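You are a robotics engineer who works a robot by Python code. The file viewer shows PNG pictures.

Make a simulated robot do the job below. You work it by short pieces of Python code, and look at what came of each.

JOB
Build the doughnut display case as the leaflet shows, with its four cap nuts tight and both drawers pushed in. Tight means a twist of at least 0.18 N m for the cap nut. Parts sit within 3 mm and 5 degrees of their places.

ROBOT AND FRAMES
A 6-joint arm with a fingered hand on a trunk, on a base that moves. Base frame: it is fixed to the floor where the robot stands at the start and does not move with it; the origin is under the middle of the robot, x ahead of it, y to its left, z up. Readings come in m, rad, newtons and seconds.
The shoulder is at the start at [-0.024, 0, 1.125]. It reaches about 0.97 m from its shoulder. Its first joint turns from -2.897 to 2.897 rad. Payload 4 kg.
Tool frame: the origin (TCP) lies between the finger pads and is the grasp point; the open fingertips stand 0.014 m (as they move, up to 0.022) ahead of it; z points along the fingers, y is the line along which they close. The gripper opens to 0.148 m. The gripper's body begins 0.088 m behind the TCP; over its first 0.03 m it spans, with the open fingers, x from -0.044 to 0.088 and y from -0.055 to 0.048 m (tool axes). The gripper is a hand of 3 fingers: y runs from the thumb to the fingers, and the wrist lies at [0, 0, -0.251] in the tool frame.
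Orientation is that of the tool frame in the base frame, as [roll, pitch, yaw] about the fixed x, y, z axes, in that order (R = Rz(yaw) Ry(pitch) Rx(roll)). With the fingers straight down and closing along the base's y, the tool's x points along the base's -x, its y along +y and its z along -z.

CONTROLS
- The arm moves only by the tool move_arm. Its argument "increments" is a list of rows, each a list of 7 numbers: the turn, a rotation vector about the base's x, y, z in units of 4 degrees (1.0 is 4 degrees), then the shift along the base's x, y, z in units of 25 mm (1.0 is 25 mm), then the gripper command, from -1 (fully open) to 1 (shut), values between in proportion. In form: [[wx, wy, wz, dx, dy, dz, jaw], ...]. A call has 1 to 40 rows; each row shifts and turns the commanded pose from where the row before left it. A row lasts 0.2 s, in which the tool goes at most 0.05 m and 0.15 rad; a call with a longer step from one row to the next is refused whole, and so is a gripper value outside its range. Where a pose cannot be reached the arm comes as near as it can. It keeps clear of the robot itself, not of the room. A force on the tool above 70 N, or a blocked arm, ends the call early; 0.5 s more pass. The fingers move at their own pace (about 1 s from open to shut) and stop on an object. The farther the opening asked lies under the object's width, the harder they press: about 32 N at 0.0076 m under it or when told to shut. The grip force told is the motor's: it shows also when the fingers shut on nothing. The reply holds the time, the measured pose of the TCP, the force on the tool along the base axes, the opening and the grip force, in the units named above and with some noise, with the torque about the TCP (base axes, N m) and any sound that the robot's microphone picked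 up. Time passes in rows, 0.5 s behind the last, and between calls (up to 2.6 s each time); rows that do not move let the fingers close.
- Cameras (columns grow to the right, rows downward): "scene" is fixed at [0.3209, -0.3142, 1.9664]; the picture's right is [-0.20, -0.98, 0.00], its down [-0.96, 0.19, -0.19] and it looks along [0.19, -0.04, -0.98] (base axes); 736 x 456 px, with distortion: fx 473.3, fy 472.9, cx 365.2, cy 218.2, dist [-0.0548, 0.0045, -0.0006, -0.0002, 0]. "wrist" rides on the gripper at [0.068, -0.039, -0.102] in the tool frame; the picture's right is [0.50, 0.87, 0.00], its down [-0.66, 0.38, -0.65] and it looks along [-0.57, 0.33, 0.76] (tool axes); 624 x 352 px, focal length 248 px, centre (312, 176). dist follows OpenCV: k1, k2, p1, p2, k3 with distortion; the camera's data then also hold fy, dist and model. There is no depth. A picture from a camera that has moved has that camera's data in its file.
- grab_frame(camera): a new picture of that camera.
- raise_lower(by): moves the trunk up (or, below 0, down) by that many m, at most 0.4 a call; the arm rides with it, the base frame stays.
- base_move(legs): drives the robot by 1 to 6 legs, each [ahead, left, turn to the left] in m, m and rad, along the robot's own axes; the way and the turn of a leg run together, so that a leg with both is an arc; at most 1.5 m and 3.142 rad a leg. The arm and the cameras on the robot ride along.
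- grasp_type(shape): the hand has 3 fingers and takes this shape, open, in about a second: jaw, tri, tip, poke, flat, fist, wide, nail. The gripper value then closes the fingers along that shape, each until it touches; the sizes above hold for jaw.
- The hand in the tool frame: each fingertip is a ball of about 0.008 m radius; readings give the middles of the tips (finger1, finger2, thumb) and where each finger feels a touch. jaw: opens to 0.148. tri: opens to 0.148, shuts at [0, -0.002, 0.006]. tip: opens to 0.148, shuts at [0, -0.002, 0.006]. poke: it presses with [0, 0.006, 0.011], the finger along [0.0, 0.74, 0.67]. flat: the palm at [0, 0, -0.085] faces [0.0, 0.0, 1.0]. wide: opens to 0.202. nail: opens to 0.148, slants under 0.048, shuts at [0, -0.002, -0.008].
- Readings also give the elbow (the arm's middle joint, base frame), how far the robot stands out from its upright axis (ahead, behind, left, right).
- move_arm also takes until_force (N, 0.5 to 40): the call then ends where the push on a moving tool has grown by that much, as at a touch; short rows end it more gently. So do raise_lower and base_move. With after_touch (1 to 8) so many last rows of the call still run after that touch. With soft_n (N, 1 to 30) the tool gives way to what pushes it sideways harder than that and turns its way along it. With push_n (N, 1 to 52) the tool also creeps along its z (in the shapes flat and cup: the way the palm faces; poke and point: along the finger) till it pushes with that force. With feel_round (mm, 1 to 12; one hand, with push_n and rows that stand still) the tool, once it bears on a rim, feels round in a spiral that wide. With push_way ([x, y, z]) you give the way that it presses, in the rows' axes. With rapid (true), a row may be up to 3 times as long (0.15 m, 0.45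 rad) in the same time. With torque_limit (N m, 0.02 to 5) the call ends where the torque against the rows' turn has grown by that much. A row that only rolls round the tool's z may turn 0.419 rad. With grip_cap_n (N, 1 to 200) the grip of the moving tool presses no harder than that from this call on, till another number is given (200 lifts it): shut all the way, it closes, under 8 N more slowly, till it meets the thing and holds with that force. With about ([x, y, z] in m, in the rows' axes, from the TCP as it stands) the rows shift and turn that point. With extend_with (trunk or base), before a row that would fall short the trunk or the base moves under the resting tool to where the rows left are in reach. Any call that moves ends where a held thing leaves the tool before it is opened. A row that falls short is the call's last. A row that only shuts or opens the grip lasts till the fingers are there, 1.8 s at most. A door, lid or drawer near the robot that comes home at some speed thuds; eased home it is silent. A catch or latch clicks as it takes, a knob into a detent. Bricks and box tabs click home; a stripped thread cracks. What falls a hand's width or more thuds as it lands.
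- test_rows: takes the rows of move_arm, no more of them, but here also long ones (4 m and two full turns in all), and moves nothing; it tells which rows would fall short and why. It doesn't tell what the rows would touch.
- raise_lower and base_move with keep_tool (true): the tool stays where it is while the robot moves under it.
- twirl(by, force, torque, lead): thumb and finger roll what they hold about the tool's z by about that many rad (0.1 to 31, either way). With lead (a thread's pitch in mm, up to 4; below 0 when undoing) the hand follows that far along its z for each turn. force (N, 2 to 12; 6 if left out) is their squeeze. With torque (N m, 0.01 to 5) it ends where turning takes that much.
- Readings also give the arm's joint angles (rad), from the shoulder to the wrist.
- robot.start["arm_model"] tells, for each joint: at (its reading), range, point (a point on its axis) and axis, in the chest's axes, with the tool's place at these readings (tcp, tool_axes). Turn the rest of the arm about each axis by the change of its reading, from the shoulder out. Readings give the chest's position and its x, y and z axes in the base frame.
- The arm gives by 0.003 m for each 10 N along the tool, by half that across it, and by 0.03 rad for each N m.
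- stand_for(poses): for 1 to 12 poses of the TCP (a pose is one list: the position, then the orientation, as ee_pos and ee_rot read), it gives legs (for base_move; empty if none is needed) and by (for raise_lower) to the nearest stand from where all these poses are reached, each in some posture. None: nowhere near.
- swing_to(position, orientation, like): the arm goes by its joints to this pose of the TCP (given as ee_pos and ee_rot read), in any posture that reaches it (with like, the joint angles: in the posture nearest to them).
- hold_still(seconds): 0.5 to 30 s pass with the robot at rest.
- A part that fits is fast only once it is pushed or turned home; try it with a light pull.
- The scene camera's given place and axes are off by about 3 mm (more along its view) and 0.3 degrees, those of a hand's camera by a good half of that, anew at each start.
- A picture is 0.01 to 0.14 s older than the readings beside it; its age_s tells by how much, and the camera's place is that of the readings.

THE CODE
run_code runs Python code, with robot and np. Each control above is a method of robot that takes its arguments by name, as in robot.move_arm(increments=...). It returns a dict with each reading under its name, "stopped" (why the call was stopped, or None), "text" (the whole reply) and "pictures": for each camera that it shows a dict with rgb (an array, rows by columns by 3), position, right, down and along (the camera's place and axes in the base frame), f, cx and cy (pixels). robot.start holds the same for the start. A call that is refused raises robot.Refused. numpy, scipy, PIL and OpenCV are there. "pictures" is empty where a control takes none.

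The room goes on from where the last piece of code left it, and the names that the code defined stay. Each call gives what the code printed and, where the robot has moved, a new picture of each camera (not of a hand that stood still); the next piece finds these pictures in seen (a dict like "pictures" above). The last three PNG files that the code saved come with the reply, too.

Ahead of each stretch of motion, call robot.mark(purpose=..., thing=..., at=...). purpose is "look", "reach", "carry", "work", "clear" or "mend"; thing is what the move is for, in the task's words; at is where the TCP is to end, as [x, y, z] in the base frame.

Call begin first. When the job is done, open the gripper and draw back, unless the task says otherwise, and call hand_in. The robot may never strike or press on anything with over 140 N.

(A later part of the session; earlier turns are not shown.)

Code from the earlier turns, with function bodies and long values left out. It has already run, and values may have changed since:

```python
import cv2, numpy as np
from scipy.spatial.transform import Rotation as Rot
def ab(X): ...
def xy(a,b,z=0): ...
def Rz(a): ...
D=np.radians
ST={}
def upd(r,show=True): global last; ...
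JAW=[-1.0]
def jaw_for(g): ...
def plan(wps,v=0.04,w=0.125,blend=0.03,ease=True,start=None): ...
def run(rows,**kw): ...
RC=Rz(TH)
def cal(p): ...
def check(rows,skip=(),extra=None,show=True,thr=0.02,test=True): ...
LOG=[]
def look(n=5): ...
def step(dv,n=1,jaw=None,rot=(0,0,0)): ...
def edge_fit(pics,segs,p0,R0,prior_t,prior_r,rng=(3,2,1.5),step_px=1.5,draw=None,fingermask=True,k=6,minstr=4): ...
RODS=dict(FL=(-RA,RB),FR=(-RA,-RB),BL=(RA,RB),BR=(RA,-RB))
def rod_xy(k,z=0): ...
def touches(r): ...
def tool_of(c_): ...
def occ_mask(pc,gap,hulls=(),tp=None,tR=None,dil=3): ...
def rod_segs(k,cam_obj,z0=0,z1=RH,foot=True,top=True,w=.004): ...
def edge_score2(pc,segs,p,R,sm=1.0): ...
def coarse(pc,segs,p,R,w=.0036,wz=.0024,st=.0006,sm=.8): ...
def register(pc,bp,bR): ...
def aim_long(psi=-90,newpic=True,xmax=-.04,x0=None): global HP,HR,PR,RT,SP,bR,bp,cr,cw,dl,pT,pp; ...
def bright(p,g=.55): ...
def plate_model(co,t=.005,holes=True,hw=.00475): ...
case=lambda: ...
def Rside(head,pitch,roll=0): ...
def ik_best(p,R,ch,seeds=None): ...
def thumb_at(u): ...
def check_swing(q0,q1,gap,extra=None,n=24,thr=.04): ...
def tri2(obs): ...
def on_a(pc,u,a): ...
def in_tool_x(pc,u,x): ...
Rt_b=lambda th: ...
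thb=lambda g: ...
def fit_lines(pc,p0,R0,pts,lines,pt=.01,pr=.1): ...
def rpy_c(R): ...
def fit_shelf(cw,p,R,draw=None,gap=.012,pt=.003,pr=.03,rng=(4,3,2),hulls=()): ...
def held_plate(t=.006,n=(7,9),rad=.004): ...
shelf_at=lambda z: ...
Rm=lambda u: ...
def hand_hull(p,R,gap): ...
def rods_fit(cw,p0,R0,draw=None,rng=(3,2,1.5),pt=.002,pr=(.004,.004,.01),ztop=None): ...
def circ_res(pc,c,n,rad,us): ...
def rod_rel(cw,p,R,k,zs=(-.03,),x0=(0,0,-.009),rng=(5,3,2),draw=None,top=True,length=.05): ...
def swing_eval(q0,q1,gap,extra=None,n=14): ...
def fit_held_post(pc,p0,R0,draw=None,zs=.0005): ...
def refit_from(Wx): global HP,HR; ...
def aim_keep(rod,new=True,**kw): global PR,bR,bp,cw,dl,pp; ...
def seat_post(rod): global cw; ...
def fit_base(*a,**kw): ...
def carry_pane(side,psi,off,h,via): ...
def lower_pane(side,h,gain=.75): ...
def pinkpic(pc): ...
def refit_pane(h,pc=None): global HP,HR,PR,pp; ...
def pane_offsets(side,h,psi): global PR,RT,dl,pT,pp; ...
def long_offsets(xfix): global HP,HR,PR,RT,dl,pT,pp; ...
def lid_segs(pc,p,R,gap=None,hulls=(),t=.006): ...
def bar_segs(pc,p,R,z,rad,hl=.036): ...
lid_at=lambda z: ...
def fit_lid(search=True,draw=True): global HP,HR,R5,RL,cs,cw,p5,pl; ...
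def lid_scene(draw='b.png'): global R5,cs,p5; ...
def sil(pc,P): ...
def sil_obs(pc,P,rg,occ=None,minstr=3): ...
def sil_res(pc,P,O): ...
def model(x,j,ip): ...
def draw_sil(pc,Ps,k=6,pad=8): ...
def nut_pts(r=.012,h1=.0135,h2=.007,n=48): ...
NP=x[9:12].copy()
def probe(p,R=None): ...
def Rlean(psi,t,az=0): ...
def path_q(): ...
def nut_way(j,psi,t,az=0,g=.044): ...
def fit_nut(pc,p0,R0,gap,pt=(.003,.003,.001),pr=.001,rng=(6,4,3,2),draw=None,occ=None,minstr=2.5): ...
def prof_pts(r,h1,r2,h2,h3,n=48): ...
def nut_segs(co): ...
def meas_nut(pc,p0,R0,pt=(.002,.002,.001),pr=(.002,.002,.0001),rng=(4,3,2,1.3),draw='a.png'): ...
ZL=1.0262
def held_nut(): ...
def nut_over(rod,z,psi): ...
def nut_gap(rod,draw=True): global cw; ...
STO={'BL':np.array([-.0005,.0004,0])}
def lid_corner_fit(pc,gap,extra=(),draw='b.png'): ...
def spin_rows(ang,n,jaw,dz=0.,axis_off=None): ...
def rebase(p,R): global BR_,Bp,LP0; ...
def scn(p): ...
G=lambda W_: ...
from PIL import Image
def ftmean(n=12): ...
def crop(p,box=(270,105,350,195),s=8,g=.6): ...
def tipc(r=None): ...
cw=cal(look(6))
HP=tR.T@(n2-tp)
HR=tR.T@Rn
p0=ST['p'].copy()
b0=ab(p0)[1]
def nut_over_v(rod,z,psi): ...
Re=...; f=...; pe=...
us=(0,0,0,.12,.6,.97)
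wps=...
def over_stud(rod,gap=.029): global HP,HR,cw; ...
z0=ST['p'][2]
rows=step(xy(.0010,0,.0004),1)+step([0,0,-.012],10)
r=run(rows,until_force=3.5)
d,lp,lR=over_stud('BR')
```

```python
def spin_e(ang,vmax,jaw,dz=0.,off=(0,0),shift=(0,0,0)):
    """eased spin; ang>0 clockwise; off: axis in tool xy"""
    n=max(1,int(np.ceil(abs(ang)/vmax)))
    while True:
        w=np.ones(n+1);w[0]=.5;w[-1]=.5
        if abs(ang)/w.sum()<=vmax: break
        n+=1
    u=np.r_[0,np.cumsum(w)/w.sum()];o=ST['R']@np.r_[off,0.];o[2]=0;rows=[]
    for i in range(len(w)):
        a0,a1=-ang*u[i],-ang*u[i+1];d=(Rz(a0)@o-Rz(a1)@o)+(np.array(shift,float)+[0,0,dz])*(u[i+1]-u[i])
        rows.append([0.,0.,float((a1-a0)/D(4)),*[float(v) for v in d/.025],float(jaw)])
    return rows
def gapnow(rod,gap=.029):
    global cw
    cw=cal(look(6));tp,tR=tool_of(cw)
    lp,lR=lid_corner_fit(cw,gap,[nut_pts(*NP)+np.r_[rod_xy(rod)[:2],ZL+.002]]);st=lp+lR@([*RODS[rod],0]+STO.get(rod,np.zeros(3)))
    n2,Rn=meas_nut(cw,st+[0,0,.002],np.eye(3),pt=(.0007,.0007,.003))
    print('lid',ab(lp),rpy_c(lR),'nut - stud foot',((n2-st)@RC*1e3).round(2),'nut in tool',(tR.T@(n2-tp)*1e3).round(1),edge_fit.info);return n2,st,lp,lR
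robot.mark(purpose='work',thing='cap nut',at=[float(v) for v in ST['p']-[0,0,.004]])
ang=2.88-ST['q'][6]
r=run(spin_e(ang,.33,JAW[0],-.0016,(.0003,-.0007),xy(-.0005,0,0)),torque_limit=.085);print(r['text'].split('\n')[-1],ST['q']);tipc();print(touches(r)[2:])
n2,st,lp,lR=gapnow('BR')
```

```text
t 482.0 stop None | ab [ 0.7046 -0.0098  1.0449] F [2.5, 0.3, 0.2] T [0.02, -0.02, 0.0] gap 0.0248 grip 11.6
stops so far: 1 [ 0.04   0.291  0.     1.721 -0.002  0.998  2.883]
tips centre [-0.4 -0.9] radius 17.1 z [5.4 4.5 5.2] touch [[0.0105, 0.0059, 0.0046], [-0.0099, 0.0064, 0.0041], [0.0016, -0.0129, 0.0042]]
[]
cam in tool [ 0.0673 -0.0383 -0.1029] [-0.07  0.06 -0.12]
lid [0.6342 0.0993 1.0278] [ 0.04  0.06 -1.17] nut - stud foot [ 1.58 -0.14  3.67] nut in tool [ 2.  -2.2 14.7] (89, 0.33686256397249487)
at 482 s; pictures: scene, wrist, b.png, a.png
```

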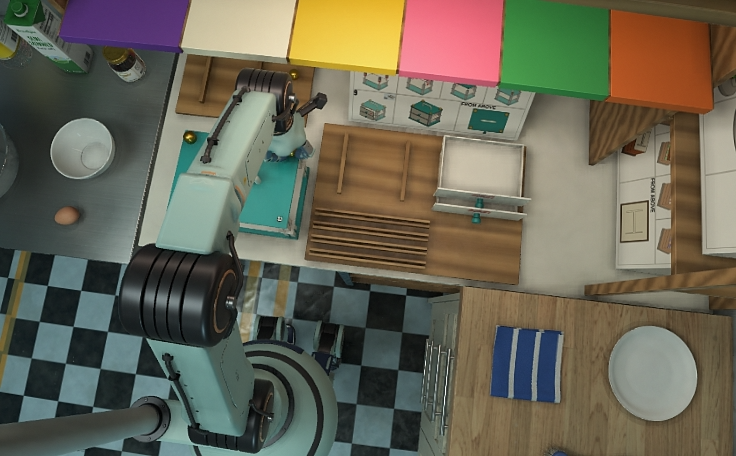

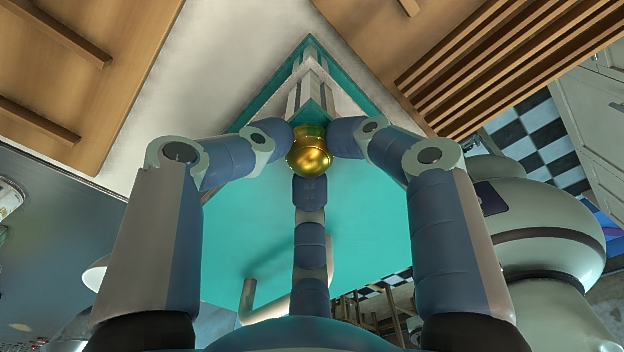

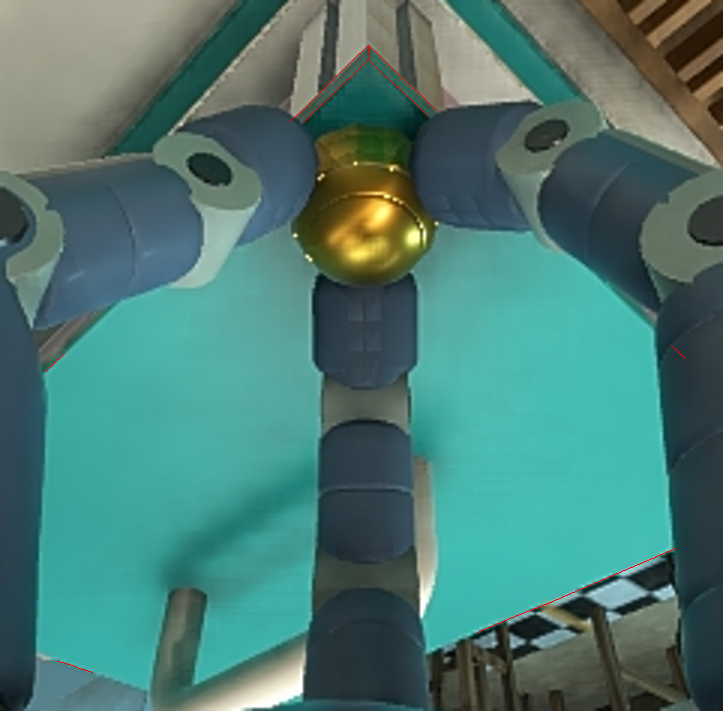

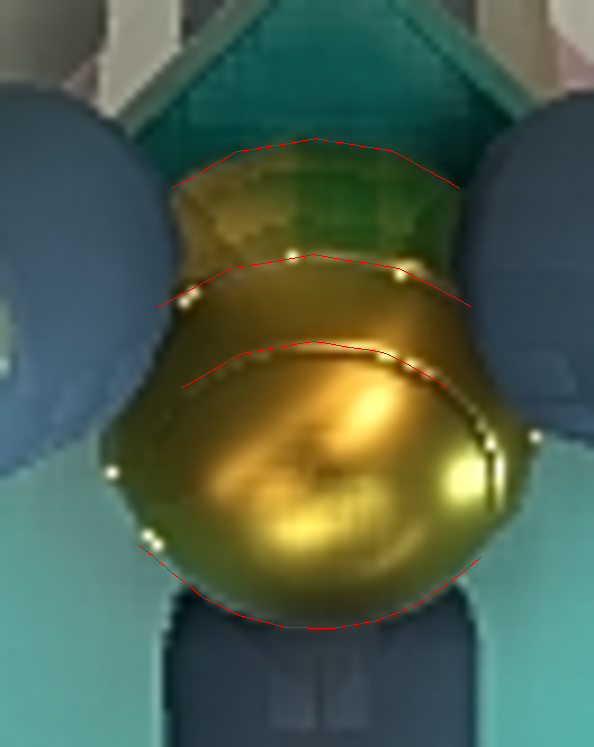

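```python
def restroke(shift=(0,0,0),dz_close=0.,j_lo=-2.88,gap=.039):
    rows=step([0,0,0],1,jaw_for(gap))+spin_e(j_lo-ST['q'][6],.41,jaw_for(gap),0,(0,0),shift)
    rows+=step([0,0,dz_close],1,jaw_for(.033))
    return rows
r=run(restroke(xy(.0008,0,-.0012),-.0012));tipc();print(ST['q'])
n2,st,lp,lR=gapnow('BR',.033)
```

```text
t 486.7 stop None | ab [ 0.705  -0.0111  1.0416] F [-0.5, -0.3, -0.1] T [-0.02, 0.01, -0.01] gap 0.0316 grip 0.0
tips centre [ 0.5 -1. ] radius 20.4 z [4.7 3.4 5.7] touch None
[ 0.042  0.298  0.     1.719  0.005  0.997 -2.885]
cam in tool [ 0.0669 -0.0375 -0.1021] [-0.25 -0.02  0.13]
lid [0.6343 0.099  1.0268] [-0.03  0.1  -1.33] nut - stud foot [ 1.18 -0.19  2.87] nut in tool [ 1.9 -2.1 12.5] (93, 0.4703212642700869)
at 487 s; pictures: scene, wrist, b.png, a.png
```

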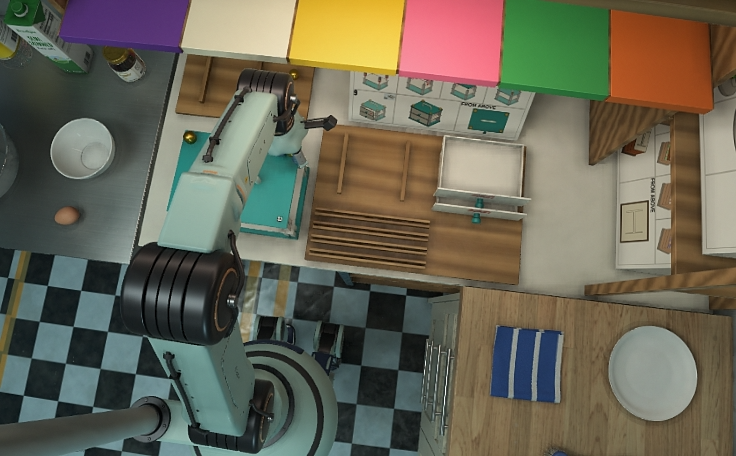

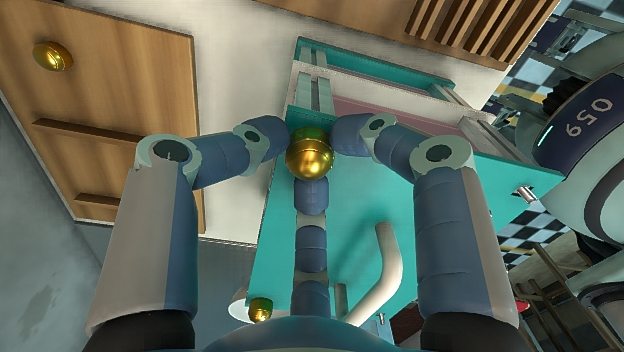

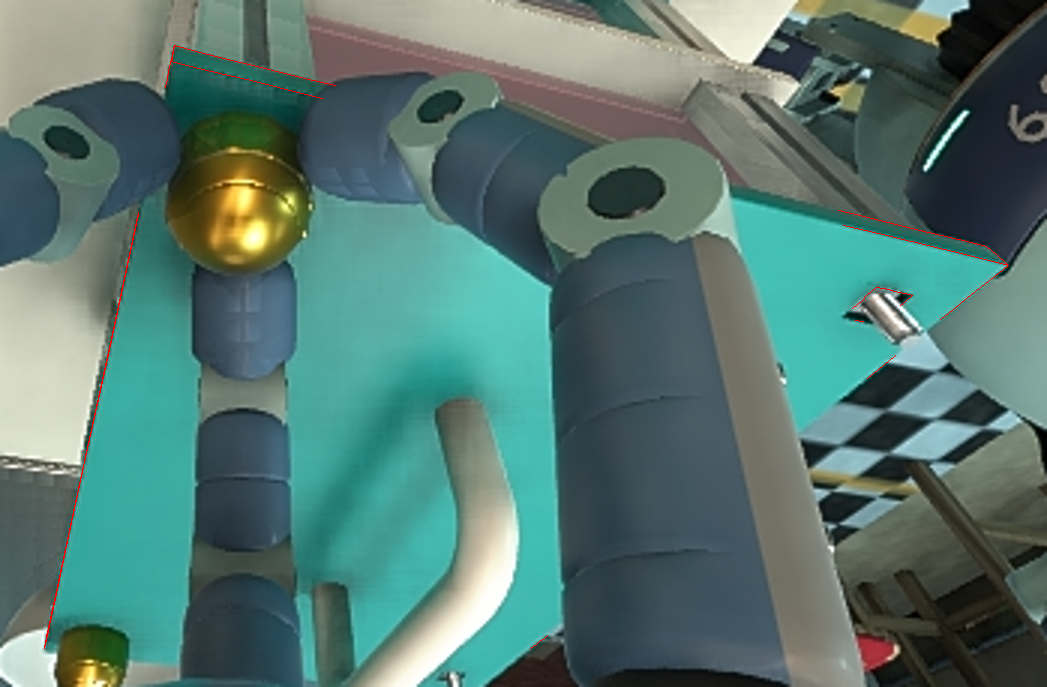

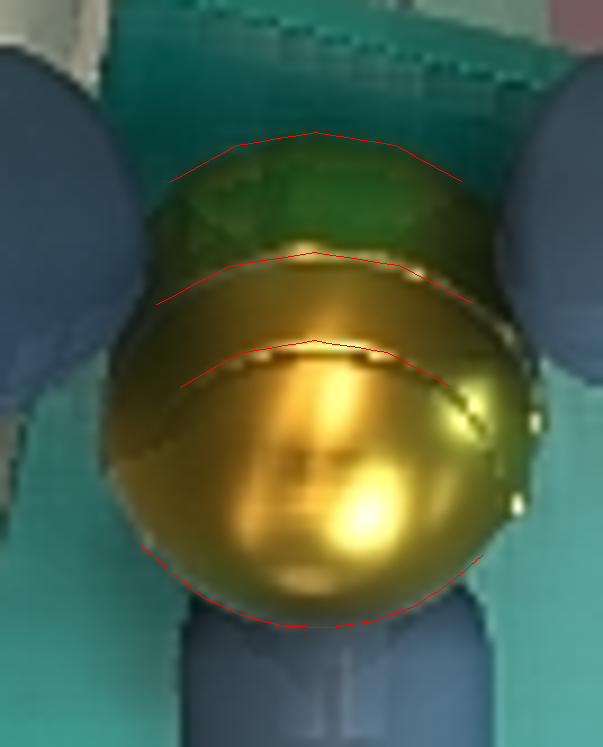

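```python
STO['BR']=np.array([.0011,-.0003,0])
def stroke(dz=-.001,j_hi=2.88,tl=.085,v=.36):
    rows=step([0,0,0],1,jaw_for(.012))+spin_e(j_hi-ST['q'][6],v,jaw_for(.012),dz,(.0002,-.0008))
    r=run(rows,torque_limit=tl,grip_cap_n=12);print(r['text'].split('\n')[-1],'j7',ST['q'][6]);tipc();print(touches(r)[2:]);return r
r=stroke(-.0014)
n2,st,lp,lR=gapnow('BR')
```

```text
t 491.6 stop None | ab [ 0.7045 -0.0112  1.0411] F [-0.7, -0.4, 1.9] T [-0.04, 0.06, 0.02] gap 0.0197 grip 12.1
stops so far: 1 j7 2.885
tips centre [ 0.2 -0.6] radius 14.7 z [5.  3.8 4.3] touch [[0.01, 0.007, 0.0047], [-0.0087, 0.0069, 0.0069], [-0.0007, -0.013, 0.005]]
[]
cam in tool [ 0.0661 -0.0392 -0.1023] [-0.13  0.08 -0.03]
lid [0.6357 0.0984 1.027 ] [-0.05  0.07 -0.73] nut - stud foot [-1.47  0.25  1.88] nut in tool [ 2.3 -2.1 12.8] (86, 0.38021755115203226)
at 492 s; pictures: scene, wrist, b.png, a.png
```

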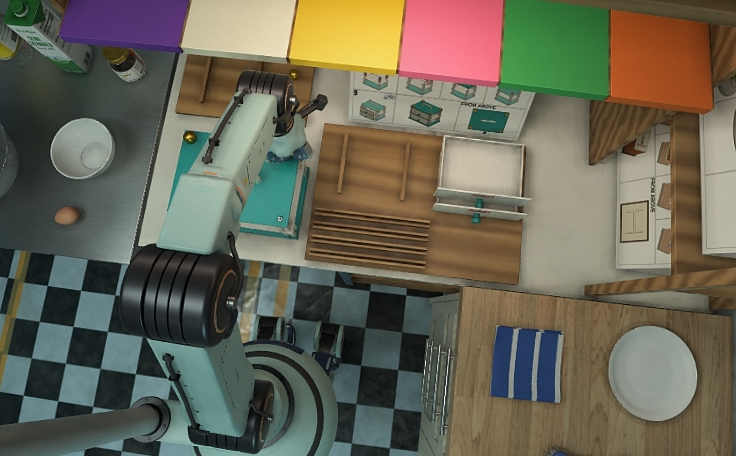

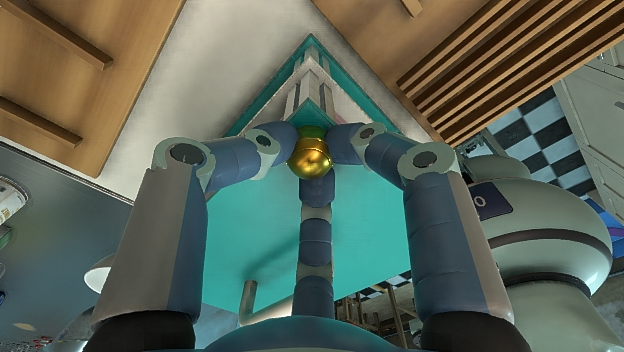

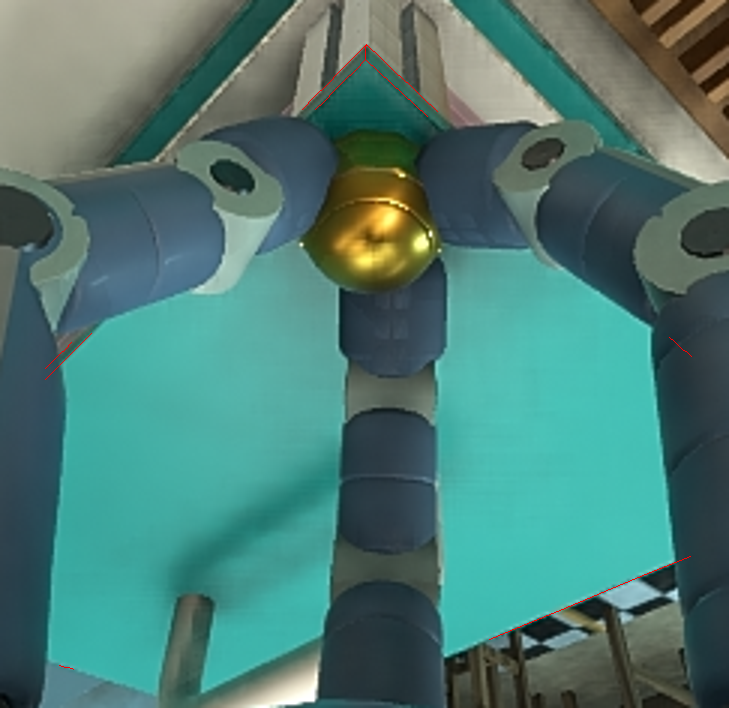

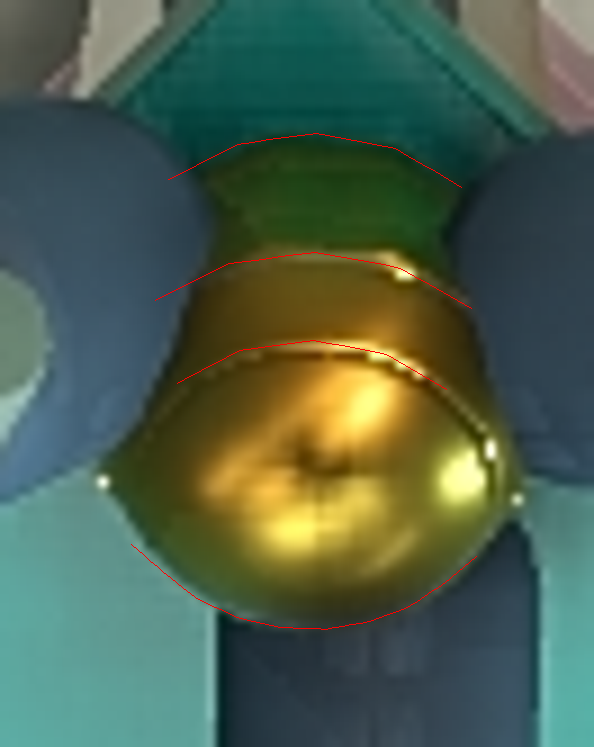

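```python
def restroke(shift=(0,0,0),up=.003,down=.003,j_lo=-2.88,gap=.039):
    rows=step([0,0,up*.5],1,jaw_for(gap));S=spin_e(j_lo-ST['q'][6],.41,jaw_for(gap),0,(0,0),shift)
    S[0][5]+=up*.5/.025;S[-1][5]-=down*.4/.025
    return rows+S+step([0,0,-down*.6],1,jaw_for(.033))
r=run(restroke());tipc()
n2,st,lp,lR=gapnow('BR',.033)
e=(ST['R']@np.r_[(tool_of(cw)[1].T@(n2-tool_of(cw)[0]))[:2]-[.0016,-.0018],0]);print('centre error',(e@RC*1e3).round(1))
if np.linalg.norm(e)<.0016:
    r=stroke(-.0008)
```

```text
t 495.8 stop None | ab [ 0.7053 -0.0113  1.0398] F [-0.3, -0.9, 1.1] T [0.04, 0.01, 0.01] gap 0.0308 grip 0.0
tips centre [-0.3 -0.9] radius 15.8 z [2.2 2.5 1.7] touch [[0.0094, 0.0062, 0.0028], [-0.0111, 0.0063, 0.0023], [-0.0003, -0.0126, 0.0032]]
cam in tool [ 0.0669 -0.0379 -0.1033] [-0.03 -0.04  0.09]
lid [0.6358 0.0993 1.027 ] [ 0.01  0.15 -0.92] nut - stud foot [-1.57 -0.14  2.13] nut in tool [ 0.8 -1.6 12.3] (90, 0.40556156143271843)
centre error [0.  0.8 0. ]
t 499.1 stop stopped in row 10: the torque grew by the amount asked; the commanded pose is now the measured one | ab [ 0.7059 -0.0115  1.0419] F [-1.0, -0.1, 5.4] T [0.09, 0.08, -0.03] gap 0.0185 grip 12.1
stopped in row 10: the torque grew by the amount asked; the commanded pose is now the measured one j7 -0.525
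tips centre [-0.1 -0.5] radius 14.6 z [3.6 4.4 4.6] touch None
[]
at 499 s; pictures: scene, wrist, b.png, a.png
```

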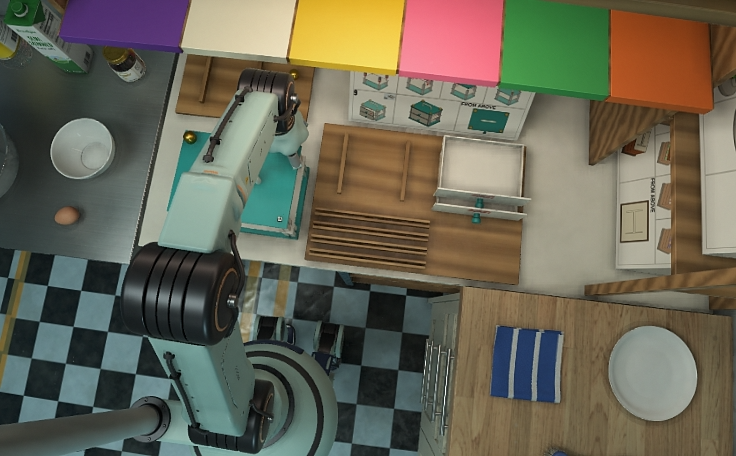

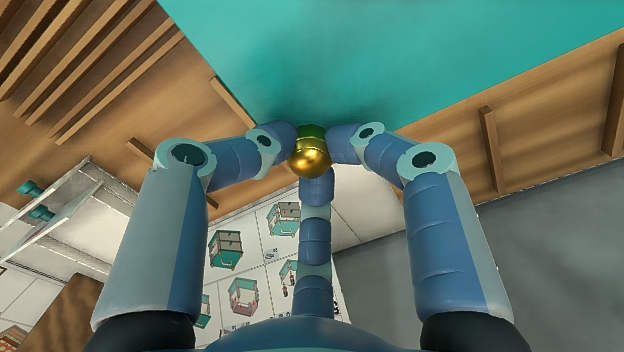

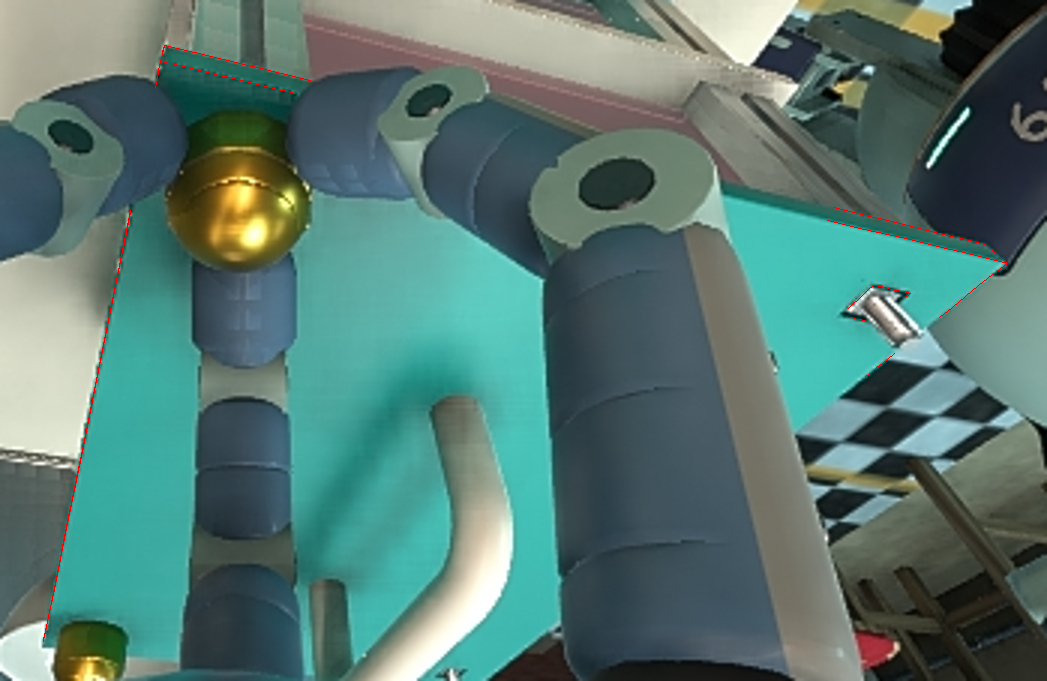

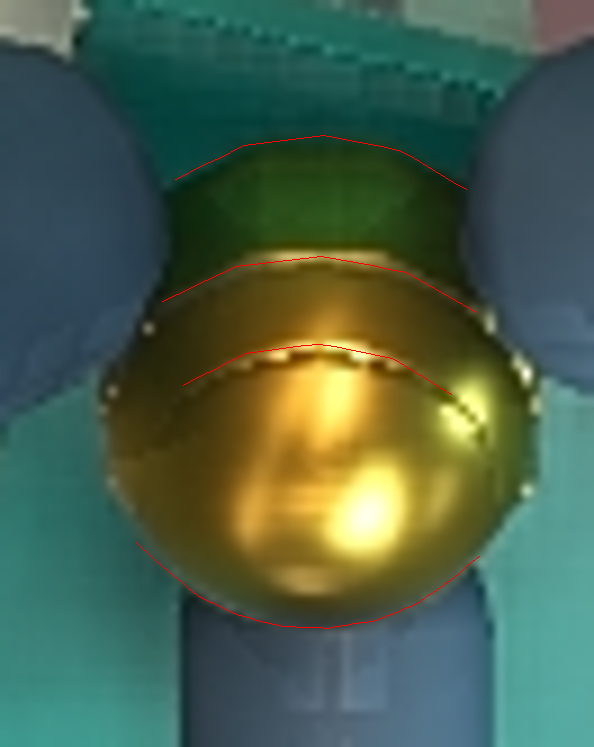

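```python
STO['BR']=np.zeros(3)
n2,st,lp,lR=gapnow('BR',.02)
print(last['text'])
A,B=crop(LOG[-5],(240,95,385,215),4),crop(LOG[-1],(240,95,385,215),4);im=Image.new('RGB',(A.width*2,A.height));im.paste(A,(0,0));im.paste(B,(A.width,0));im.save('c.png')
```

```text
cam in tool [ 0.0683 -0.0384 -0.1018] [-0.18 -0.06 -0.06]
lid [0.6343 0.0981 1.0262] [-0.   0.  -1.3] nut - stud foot [0.7  0.98 1.93] nut in tool [ 2.2 -1.8 13.9] (90, 0.34319564282732745)
clock: 499.1
ee_pos: [0.667, -0.2313, 1.0419]
ee_rot: [-3.141, 0.0, 1.749]
ft_force: [-1.0, -0.1, 5.4]
ft_torque: [0.09, 0.08, -0.03]
finger_gap: 0.0185
gripper_force: 12.1
shape: tip
fingertips: [[0.0109, 0.0092, 0.0036], [-0.0103, 0.01, 0.0044], [0.0009, -0.0151, 0.0046]]
joint angles: [0.044, 0.3, 0.0, 1.716, 0.007, 0.993, -0.525]
elbow: [0.376, -0.1246, 1.4476]
joints allow a turn about the tool's z of: [3.491, -2.443]
trunk travel left (down, up): [-0.275, 0.042]
robot x, y, heading: [0.2179, -0.0676, -0.304]
stands out: [0.531, 0.278, 0.36, 0.26]
chest position: [0.168, -0.053, 1.1303]
chest axes: [[0.9467, -0.2938, -0.1321], [0.2964, 0.9551, 0.0001], [0.1261, -0.0392, 0.9912]]
stops so far: 1
stopped in row 10: the torque grew by the amount asked; the commanded pose is now the measured one
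at 500 s; pictures: b.png, a.png, c.png
```

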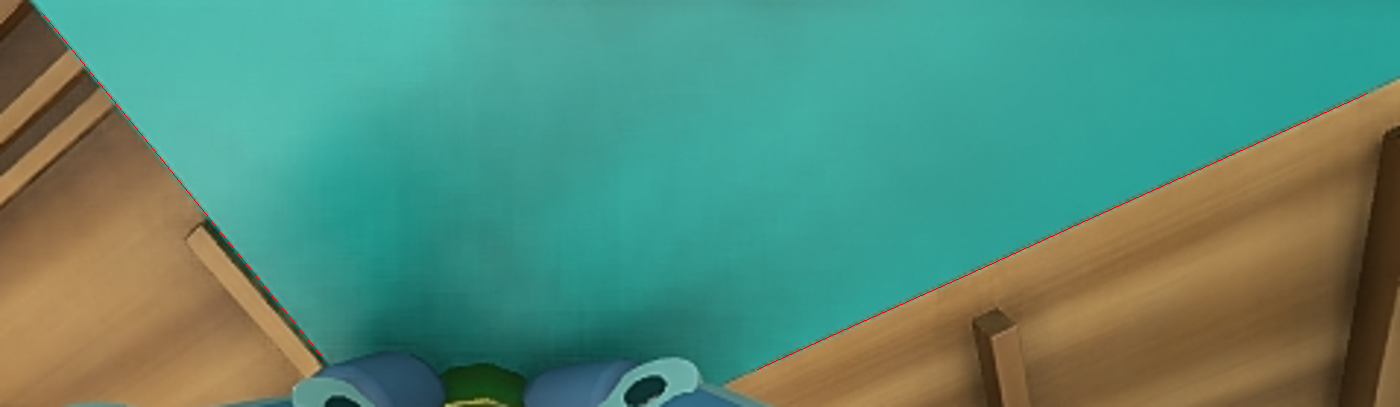

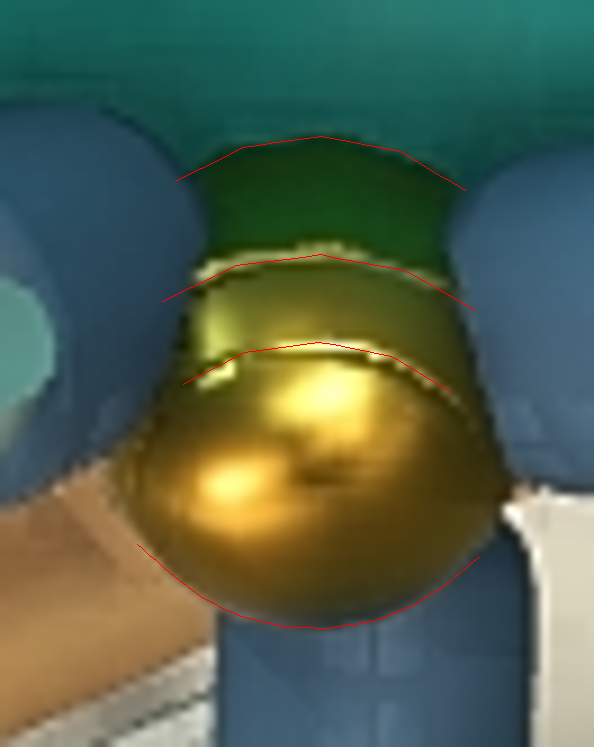

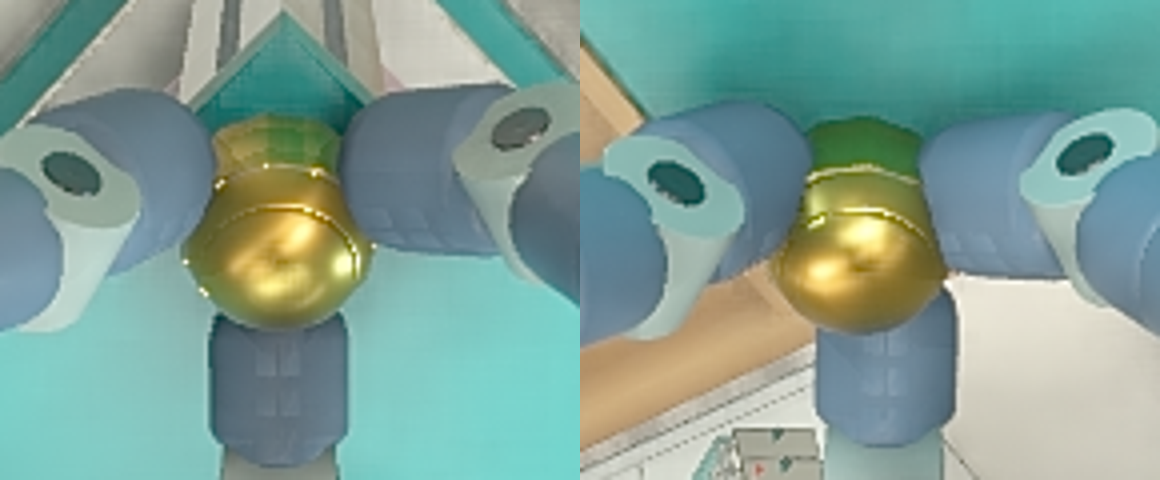

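```python
rows=step([0,0,.0015],1)+spin_e(2.88-ST['q'][6],.33,JAW[0],0,(.0002,-.0008))
r=run(rows,torque_limit=.085);print(r['text'].split('\n')[-1],'j7',ST['q'][6]);tipc();print(r['fingertips'])
n2,st,lp,lR=gapnow('BR',.02)
```

```text
t 502.6 stop None | ab [ 0.7059 -0.0109  1.0419] F [-1.7, 3.3, -2.5] T [0.02, 0.12, 0.04] gap 0.0166 grip 12.4
stops so far: 1 j7 2.88
tips centre [-0.4 -0.5] radius 14.7 z [5.5 5.8 4.6] touch [[0.0111, 0.0064, 0.0105], [-0.0113, 0.0058, 0.0123], [-0.0004, -0.0115, 0.005]]
[[0.0108, 0.009, 0.0055], [-0.0108, 0.0098, 0.0058], [0.0009, -0.0151, 0.0046]]
cam in tool [ 0.0666 -0.0376 -0.1036] [-0.09 -0.14 -0.05]
lid [0.6347 0.0987 1.0274] [-0.    0.06 -1.21] nut - stud foot [1.38 0.34 1.88] nut in tool [ 1.9 -1.7 14.5] (83, 0.3954170580484605)
at 503 s; pictures: scene, wrist, b.png, a.png
```

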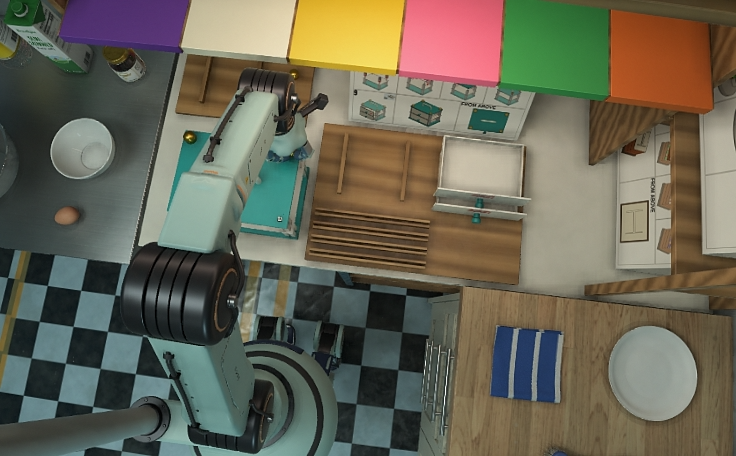

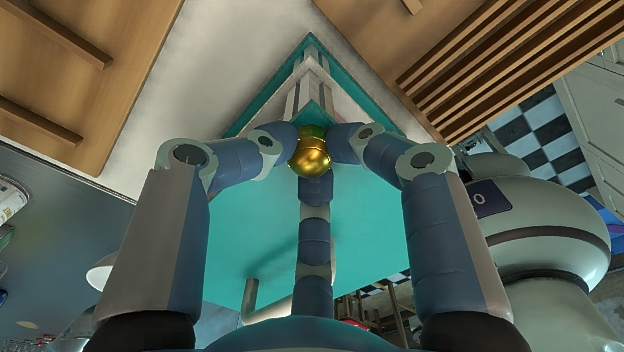

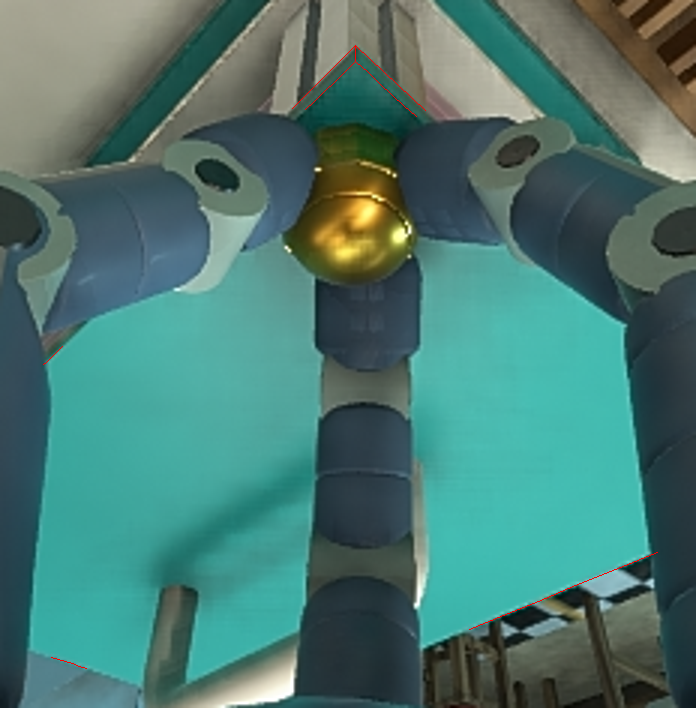

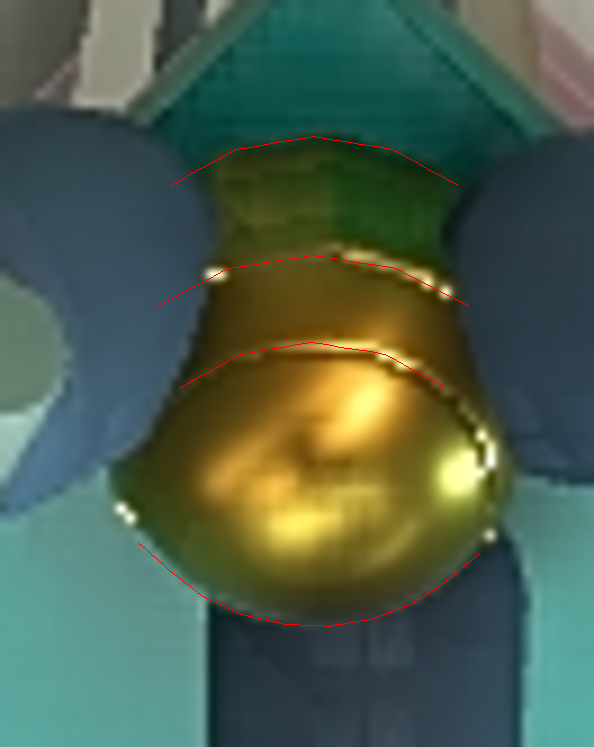

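```python
r=run(restroke(xy(-.0005,.0008,0),up=.003,down=.001)[:-1]);tipc()
n2,st,lp,lR=gapnow('BR',.039)
```

```text
t 506.3 stop None | ab [ 0.7049 -0.0079  1.0452] F [-0.9, -0.1, 0.4] T [0.02, 0.05, -0.02] gap 0.0407 grip 0.1
tips centre [-0.4 -0.1] radius 27.8 z [6.6 6.6 6. ] touch None
cam in tool [ 0.0689 -0.0398 -0.1024] [-0.22  0.12  0.03]
lid [0.6346 0.0982 1.0269] [-0.    0.09 -1.15] nut - stud foot [ 1.19 -0.06  1.83] nut in tool [ 3.1 -1.9 17.4] (87, 0.3744270699384635)
at 506 s; pictures: scene, wrist, b.png, a.png
```

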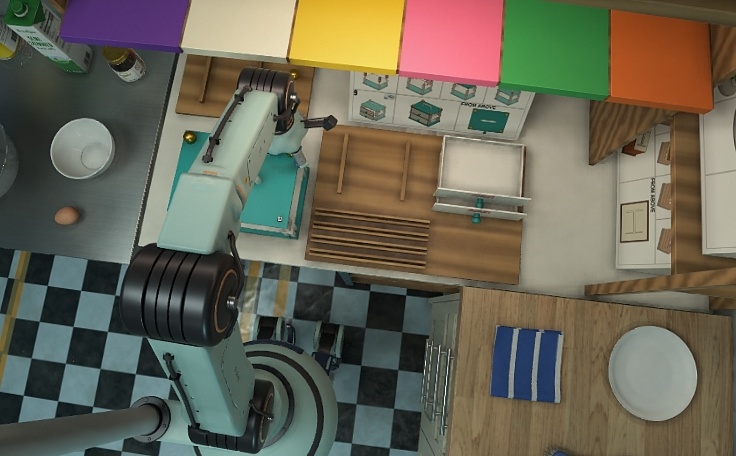

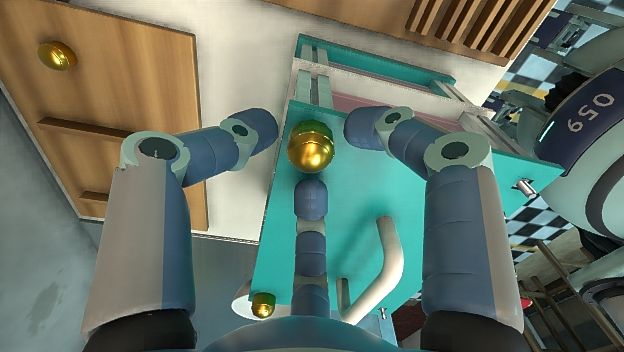

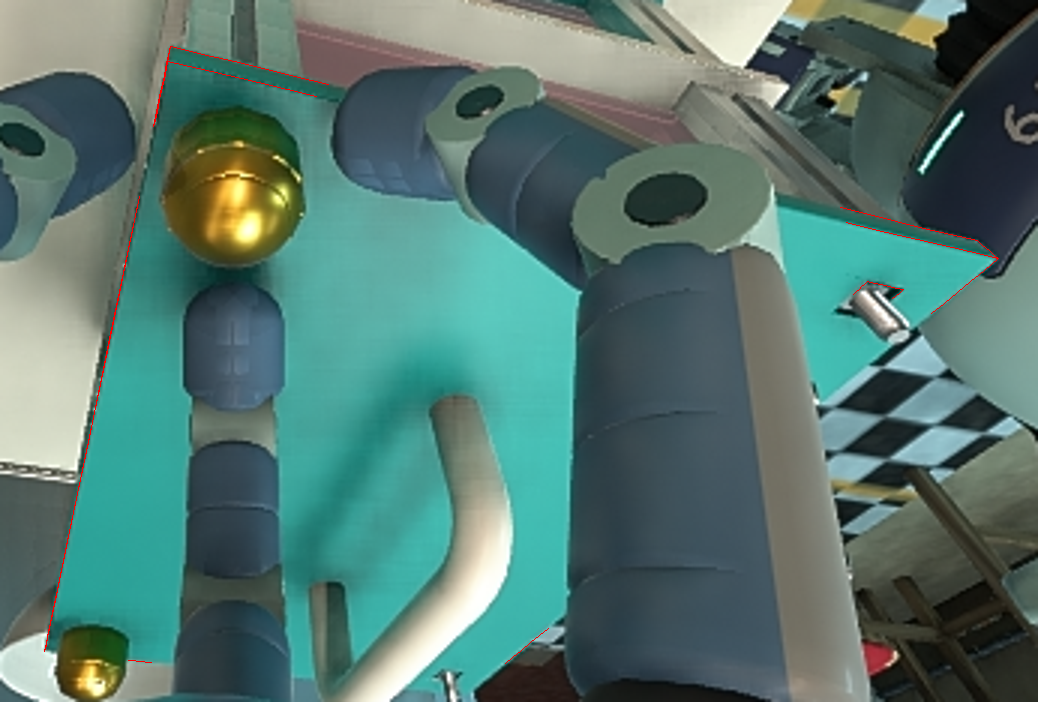

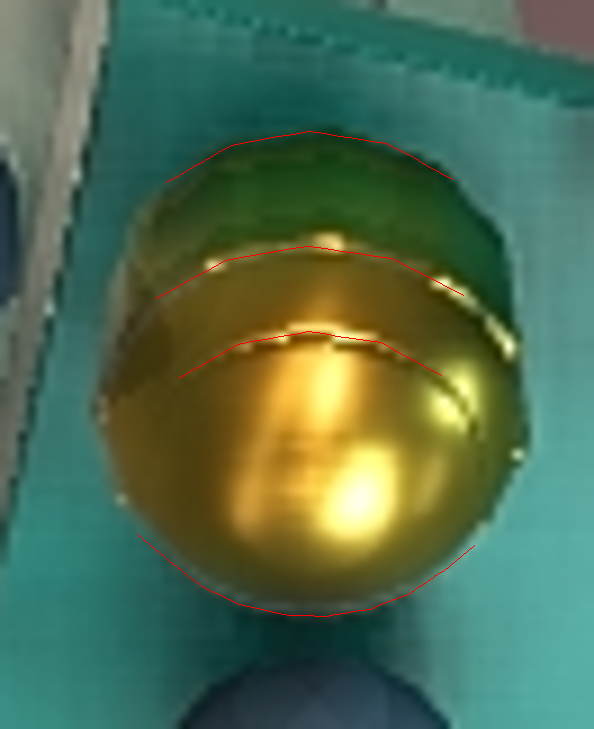

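```python
dv=ST['R']@np.array([.0009,.0002,0]);dv[2]=-.0017
r=run(step(dv,1,jaw_for(.034))+step([0,0,0],1,jaw_for(.012))+step([0,0,0],1,jaw_for(.012)),grip_cap_n=12);tipc()
r=run(spin_e(2.88-ST['q'][6],.33,JAW[0],-.0006,(.0002,-.0008)),torque_limit=.085);print(r['text'].split('\n')[-1],'j7',ST['q'][6]);tipc();print(r['fingertips'])
n2,st,lp,lR=gapnow('BR',.025)
```

```text
t 508.3 stop None | ab [ 0.7056 -0.0091  1.0423] F [1.1, -1.8, -1.7] T [0.01, 0.0, -0.02] gap 0.0258 grip 12.4
tips centre [ 1.4 -0.6] radius 18.6 z [4.8 5.4 5. ] touch [[0.0109, 0.0073, 0.0042], [-0.0118, 0.0041, 0.0035], [-0.0017, -0.0136, 0.0049]]
t 511.9 stop stopped in row 15: the torque grew by the amount asked; the commanded pose is now the measured one | ab [ 0.7055 -0.0123  1.0428] F [0.7, -0.7, 0.4] T [-0.02, 0.04, 0.1] gap 0.0251 grip 12.2
stopped in row 15: the torque grew by the amount asked; the commanded pose is now the measured one j7 1.461
tips centre [ 0.3 -1.5] radius 17.7 z [4.2 4.9 5. ] touch [[0.0109, 0.0041, 0.0039], [-0.0102, 0.0051, 0.0042], [0.0005, -0.0123, 0.0045]]
[[0.0154, 0.0079, 0.0042], [-0.0136, 0.0095, 0.0049], [0.0002, -0.0192, 0.005]]
cam in tool [ 0.0672 -0.0397 -0.1008] [-0.17  0.04  0.02]
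lid [0.6346 0.0993 1.0262] [ 0.02 -0.05 -1.22] nut - stud foot [1.09 0.08 0.37] nut in tool [ 1.8 -2.2 15.4] (85, 0.3855729773745494)
at 512 s; pictures: scene, wrist, b.png, a.png
```

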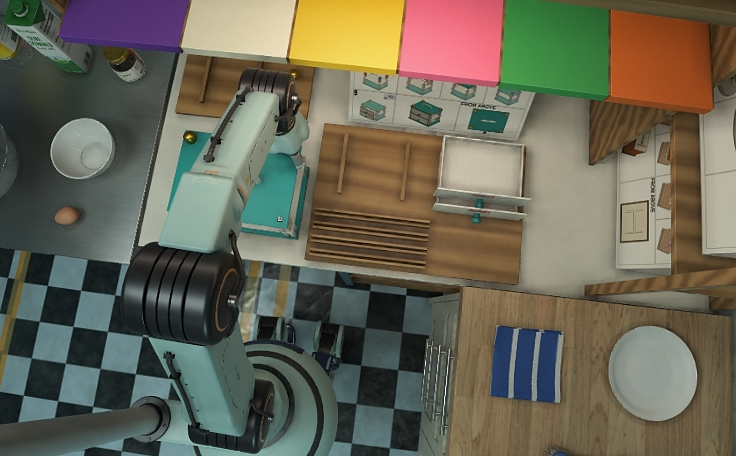

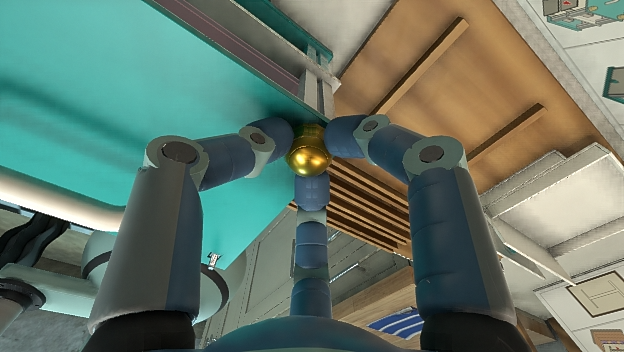

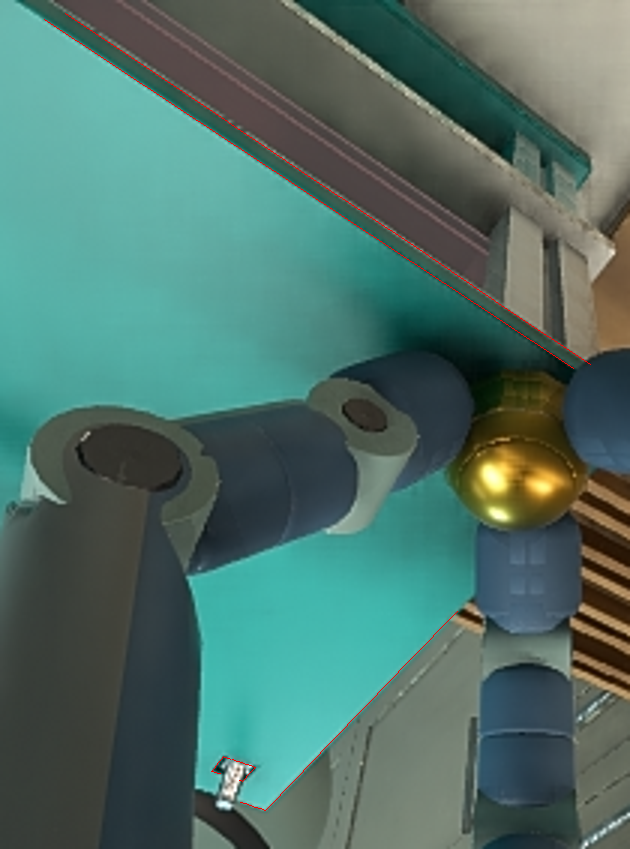

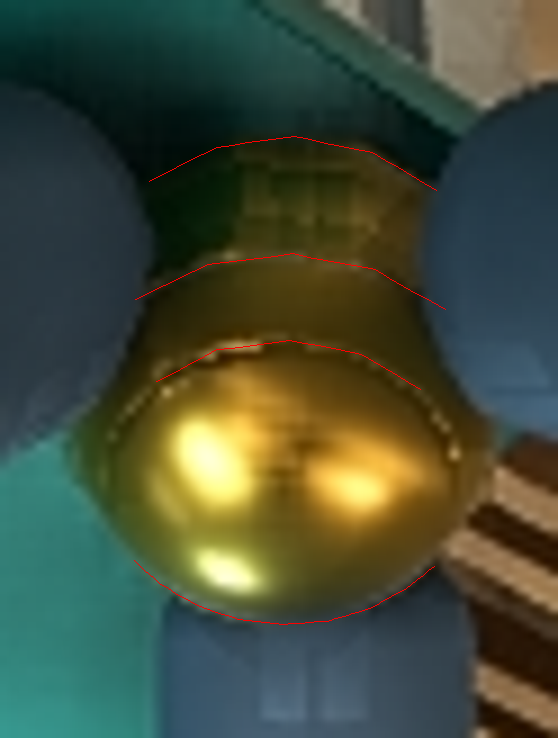

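```python
def tighten(target=.26,dz=-.003):
    r=run(step([0,0,dz],3)+step([0,0,0],2),grip_cap_n=22,until_force=12);tipc();T1=r['ft_torque'][2];print(r.get('mean force'))
    R_0=ST['R'].copy();c=tipc();lim=float(np.clip(target-max(T1,0),.12,.25))
    ang=min(1.0,2.95-ST['q'][6]);n=int(ang/.05)
    r=run(step([0,0,0],2)+spin_rows(ang,n,JAW[0],0,ST['R']@np.r_[c*.5+[0,-.0004],0]),grip_cap_n=30,torque_limit=lim)
    print('limit',lim,r['text'].split('\n')[-1],'turned',Rot.from_matrix(ST['R']@R_0.T).as_rotvec().round(3));tipc();print(touches(r)[2:])
    print('tip heights over lid',((ST['p'][2]-np.array(r['fingertips'])[:,2]-ZL)*1e3).round(1));return r
r=tighten()
```

```text
t 513.1 stop None | ab [ 0.7067 -0.0111  1.0413] F [-0.2, -1.3, 4.4] T [0.03, 0.05, 0.19] gap 0.0259 grip 22.0
tips centre [-0.2 -1.1] radius 17.2 z [4.2 4.2 4.4] touch [[0.0107, 0.0053, 0.0029], [-0.0109, 0.0046, 0.0042], [-0.0002, -0.0137, 0.0042]]
[-0.22, -1.25, 4.23]
tips centre [-0.2 -1.1] radius 17.2 z [4.2 4.2 4.4] touch [[0.0107, 0.0053, 0.0029], [-0.0109, 0.0046, 0.0042], [-0.0002, -0.0137, 0.0042]]
t 515.8 stop stopped in row 7: the torque grew by the amount asked; the commanded pose is now the measured one | ab [ 0.7043 -0.0118  1.0416] F [0.1, -1.7, 0.7] T [0.05, -0.01, 0.27] gap 0.0265 grip 29.6
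limit 0.12 stopped in row 7: the torque grew by the amount asked; the commanded pose is now the measured one turned [-0.001 -0.002 -0.184]
tips centre [ 0.6 -1.6] radius 16.7 z [3.3 4.6 4.4] touch [[0.0106, 0.005, 0.0032], [-0.0109, 0.0054, 0.0036], [-0.0002, -0.0149, 0.0037]]
[]
tip heights over lid [12.1 10.8 11. ]
at 516 s; pictures: scene, wrist
```

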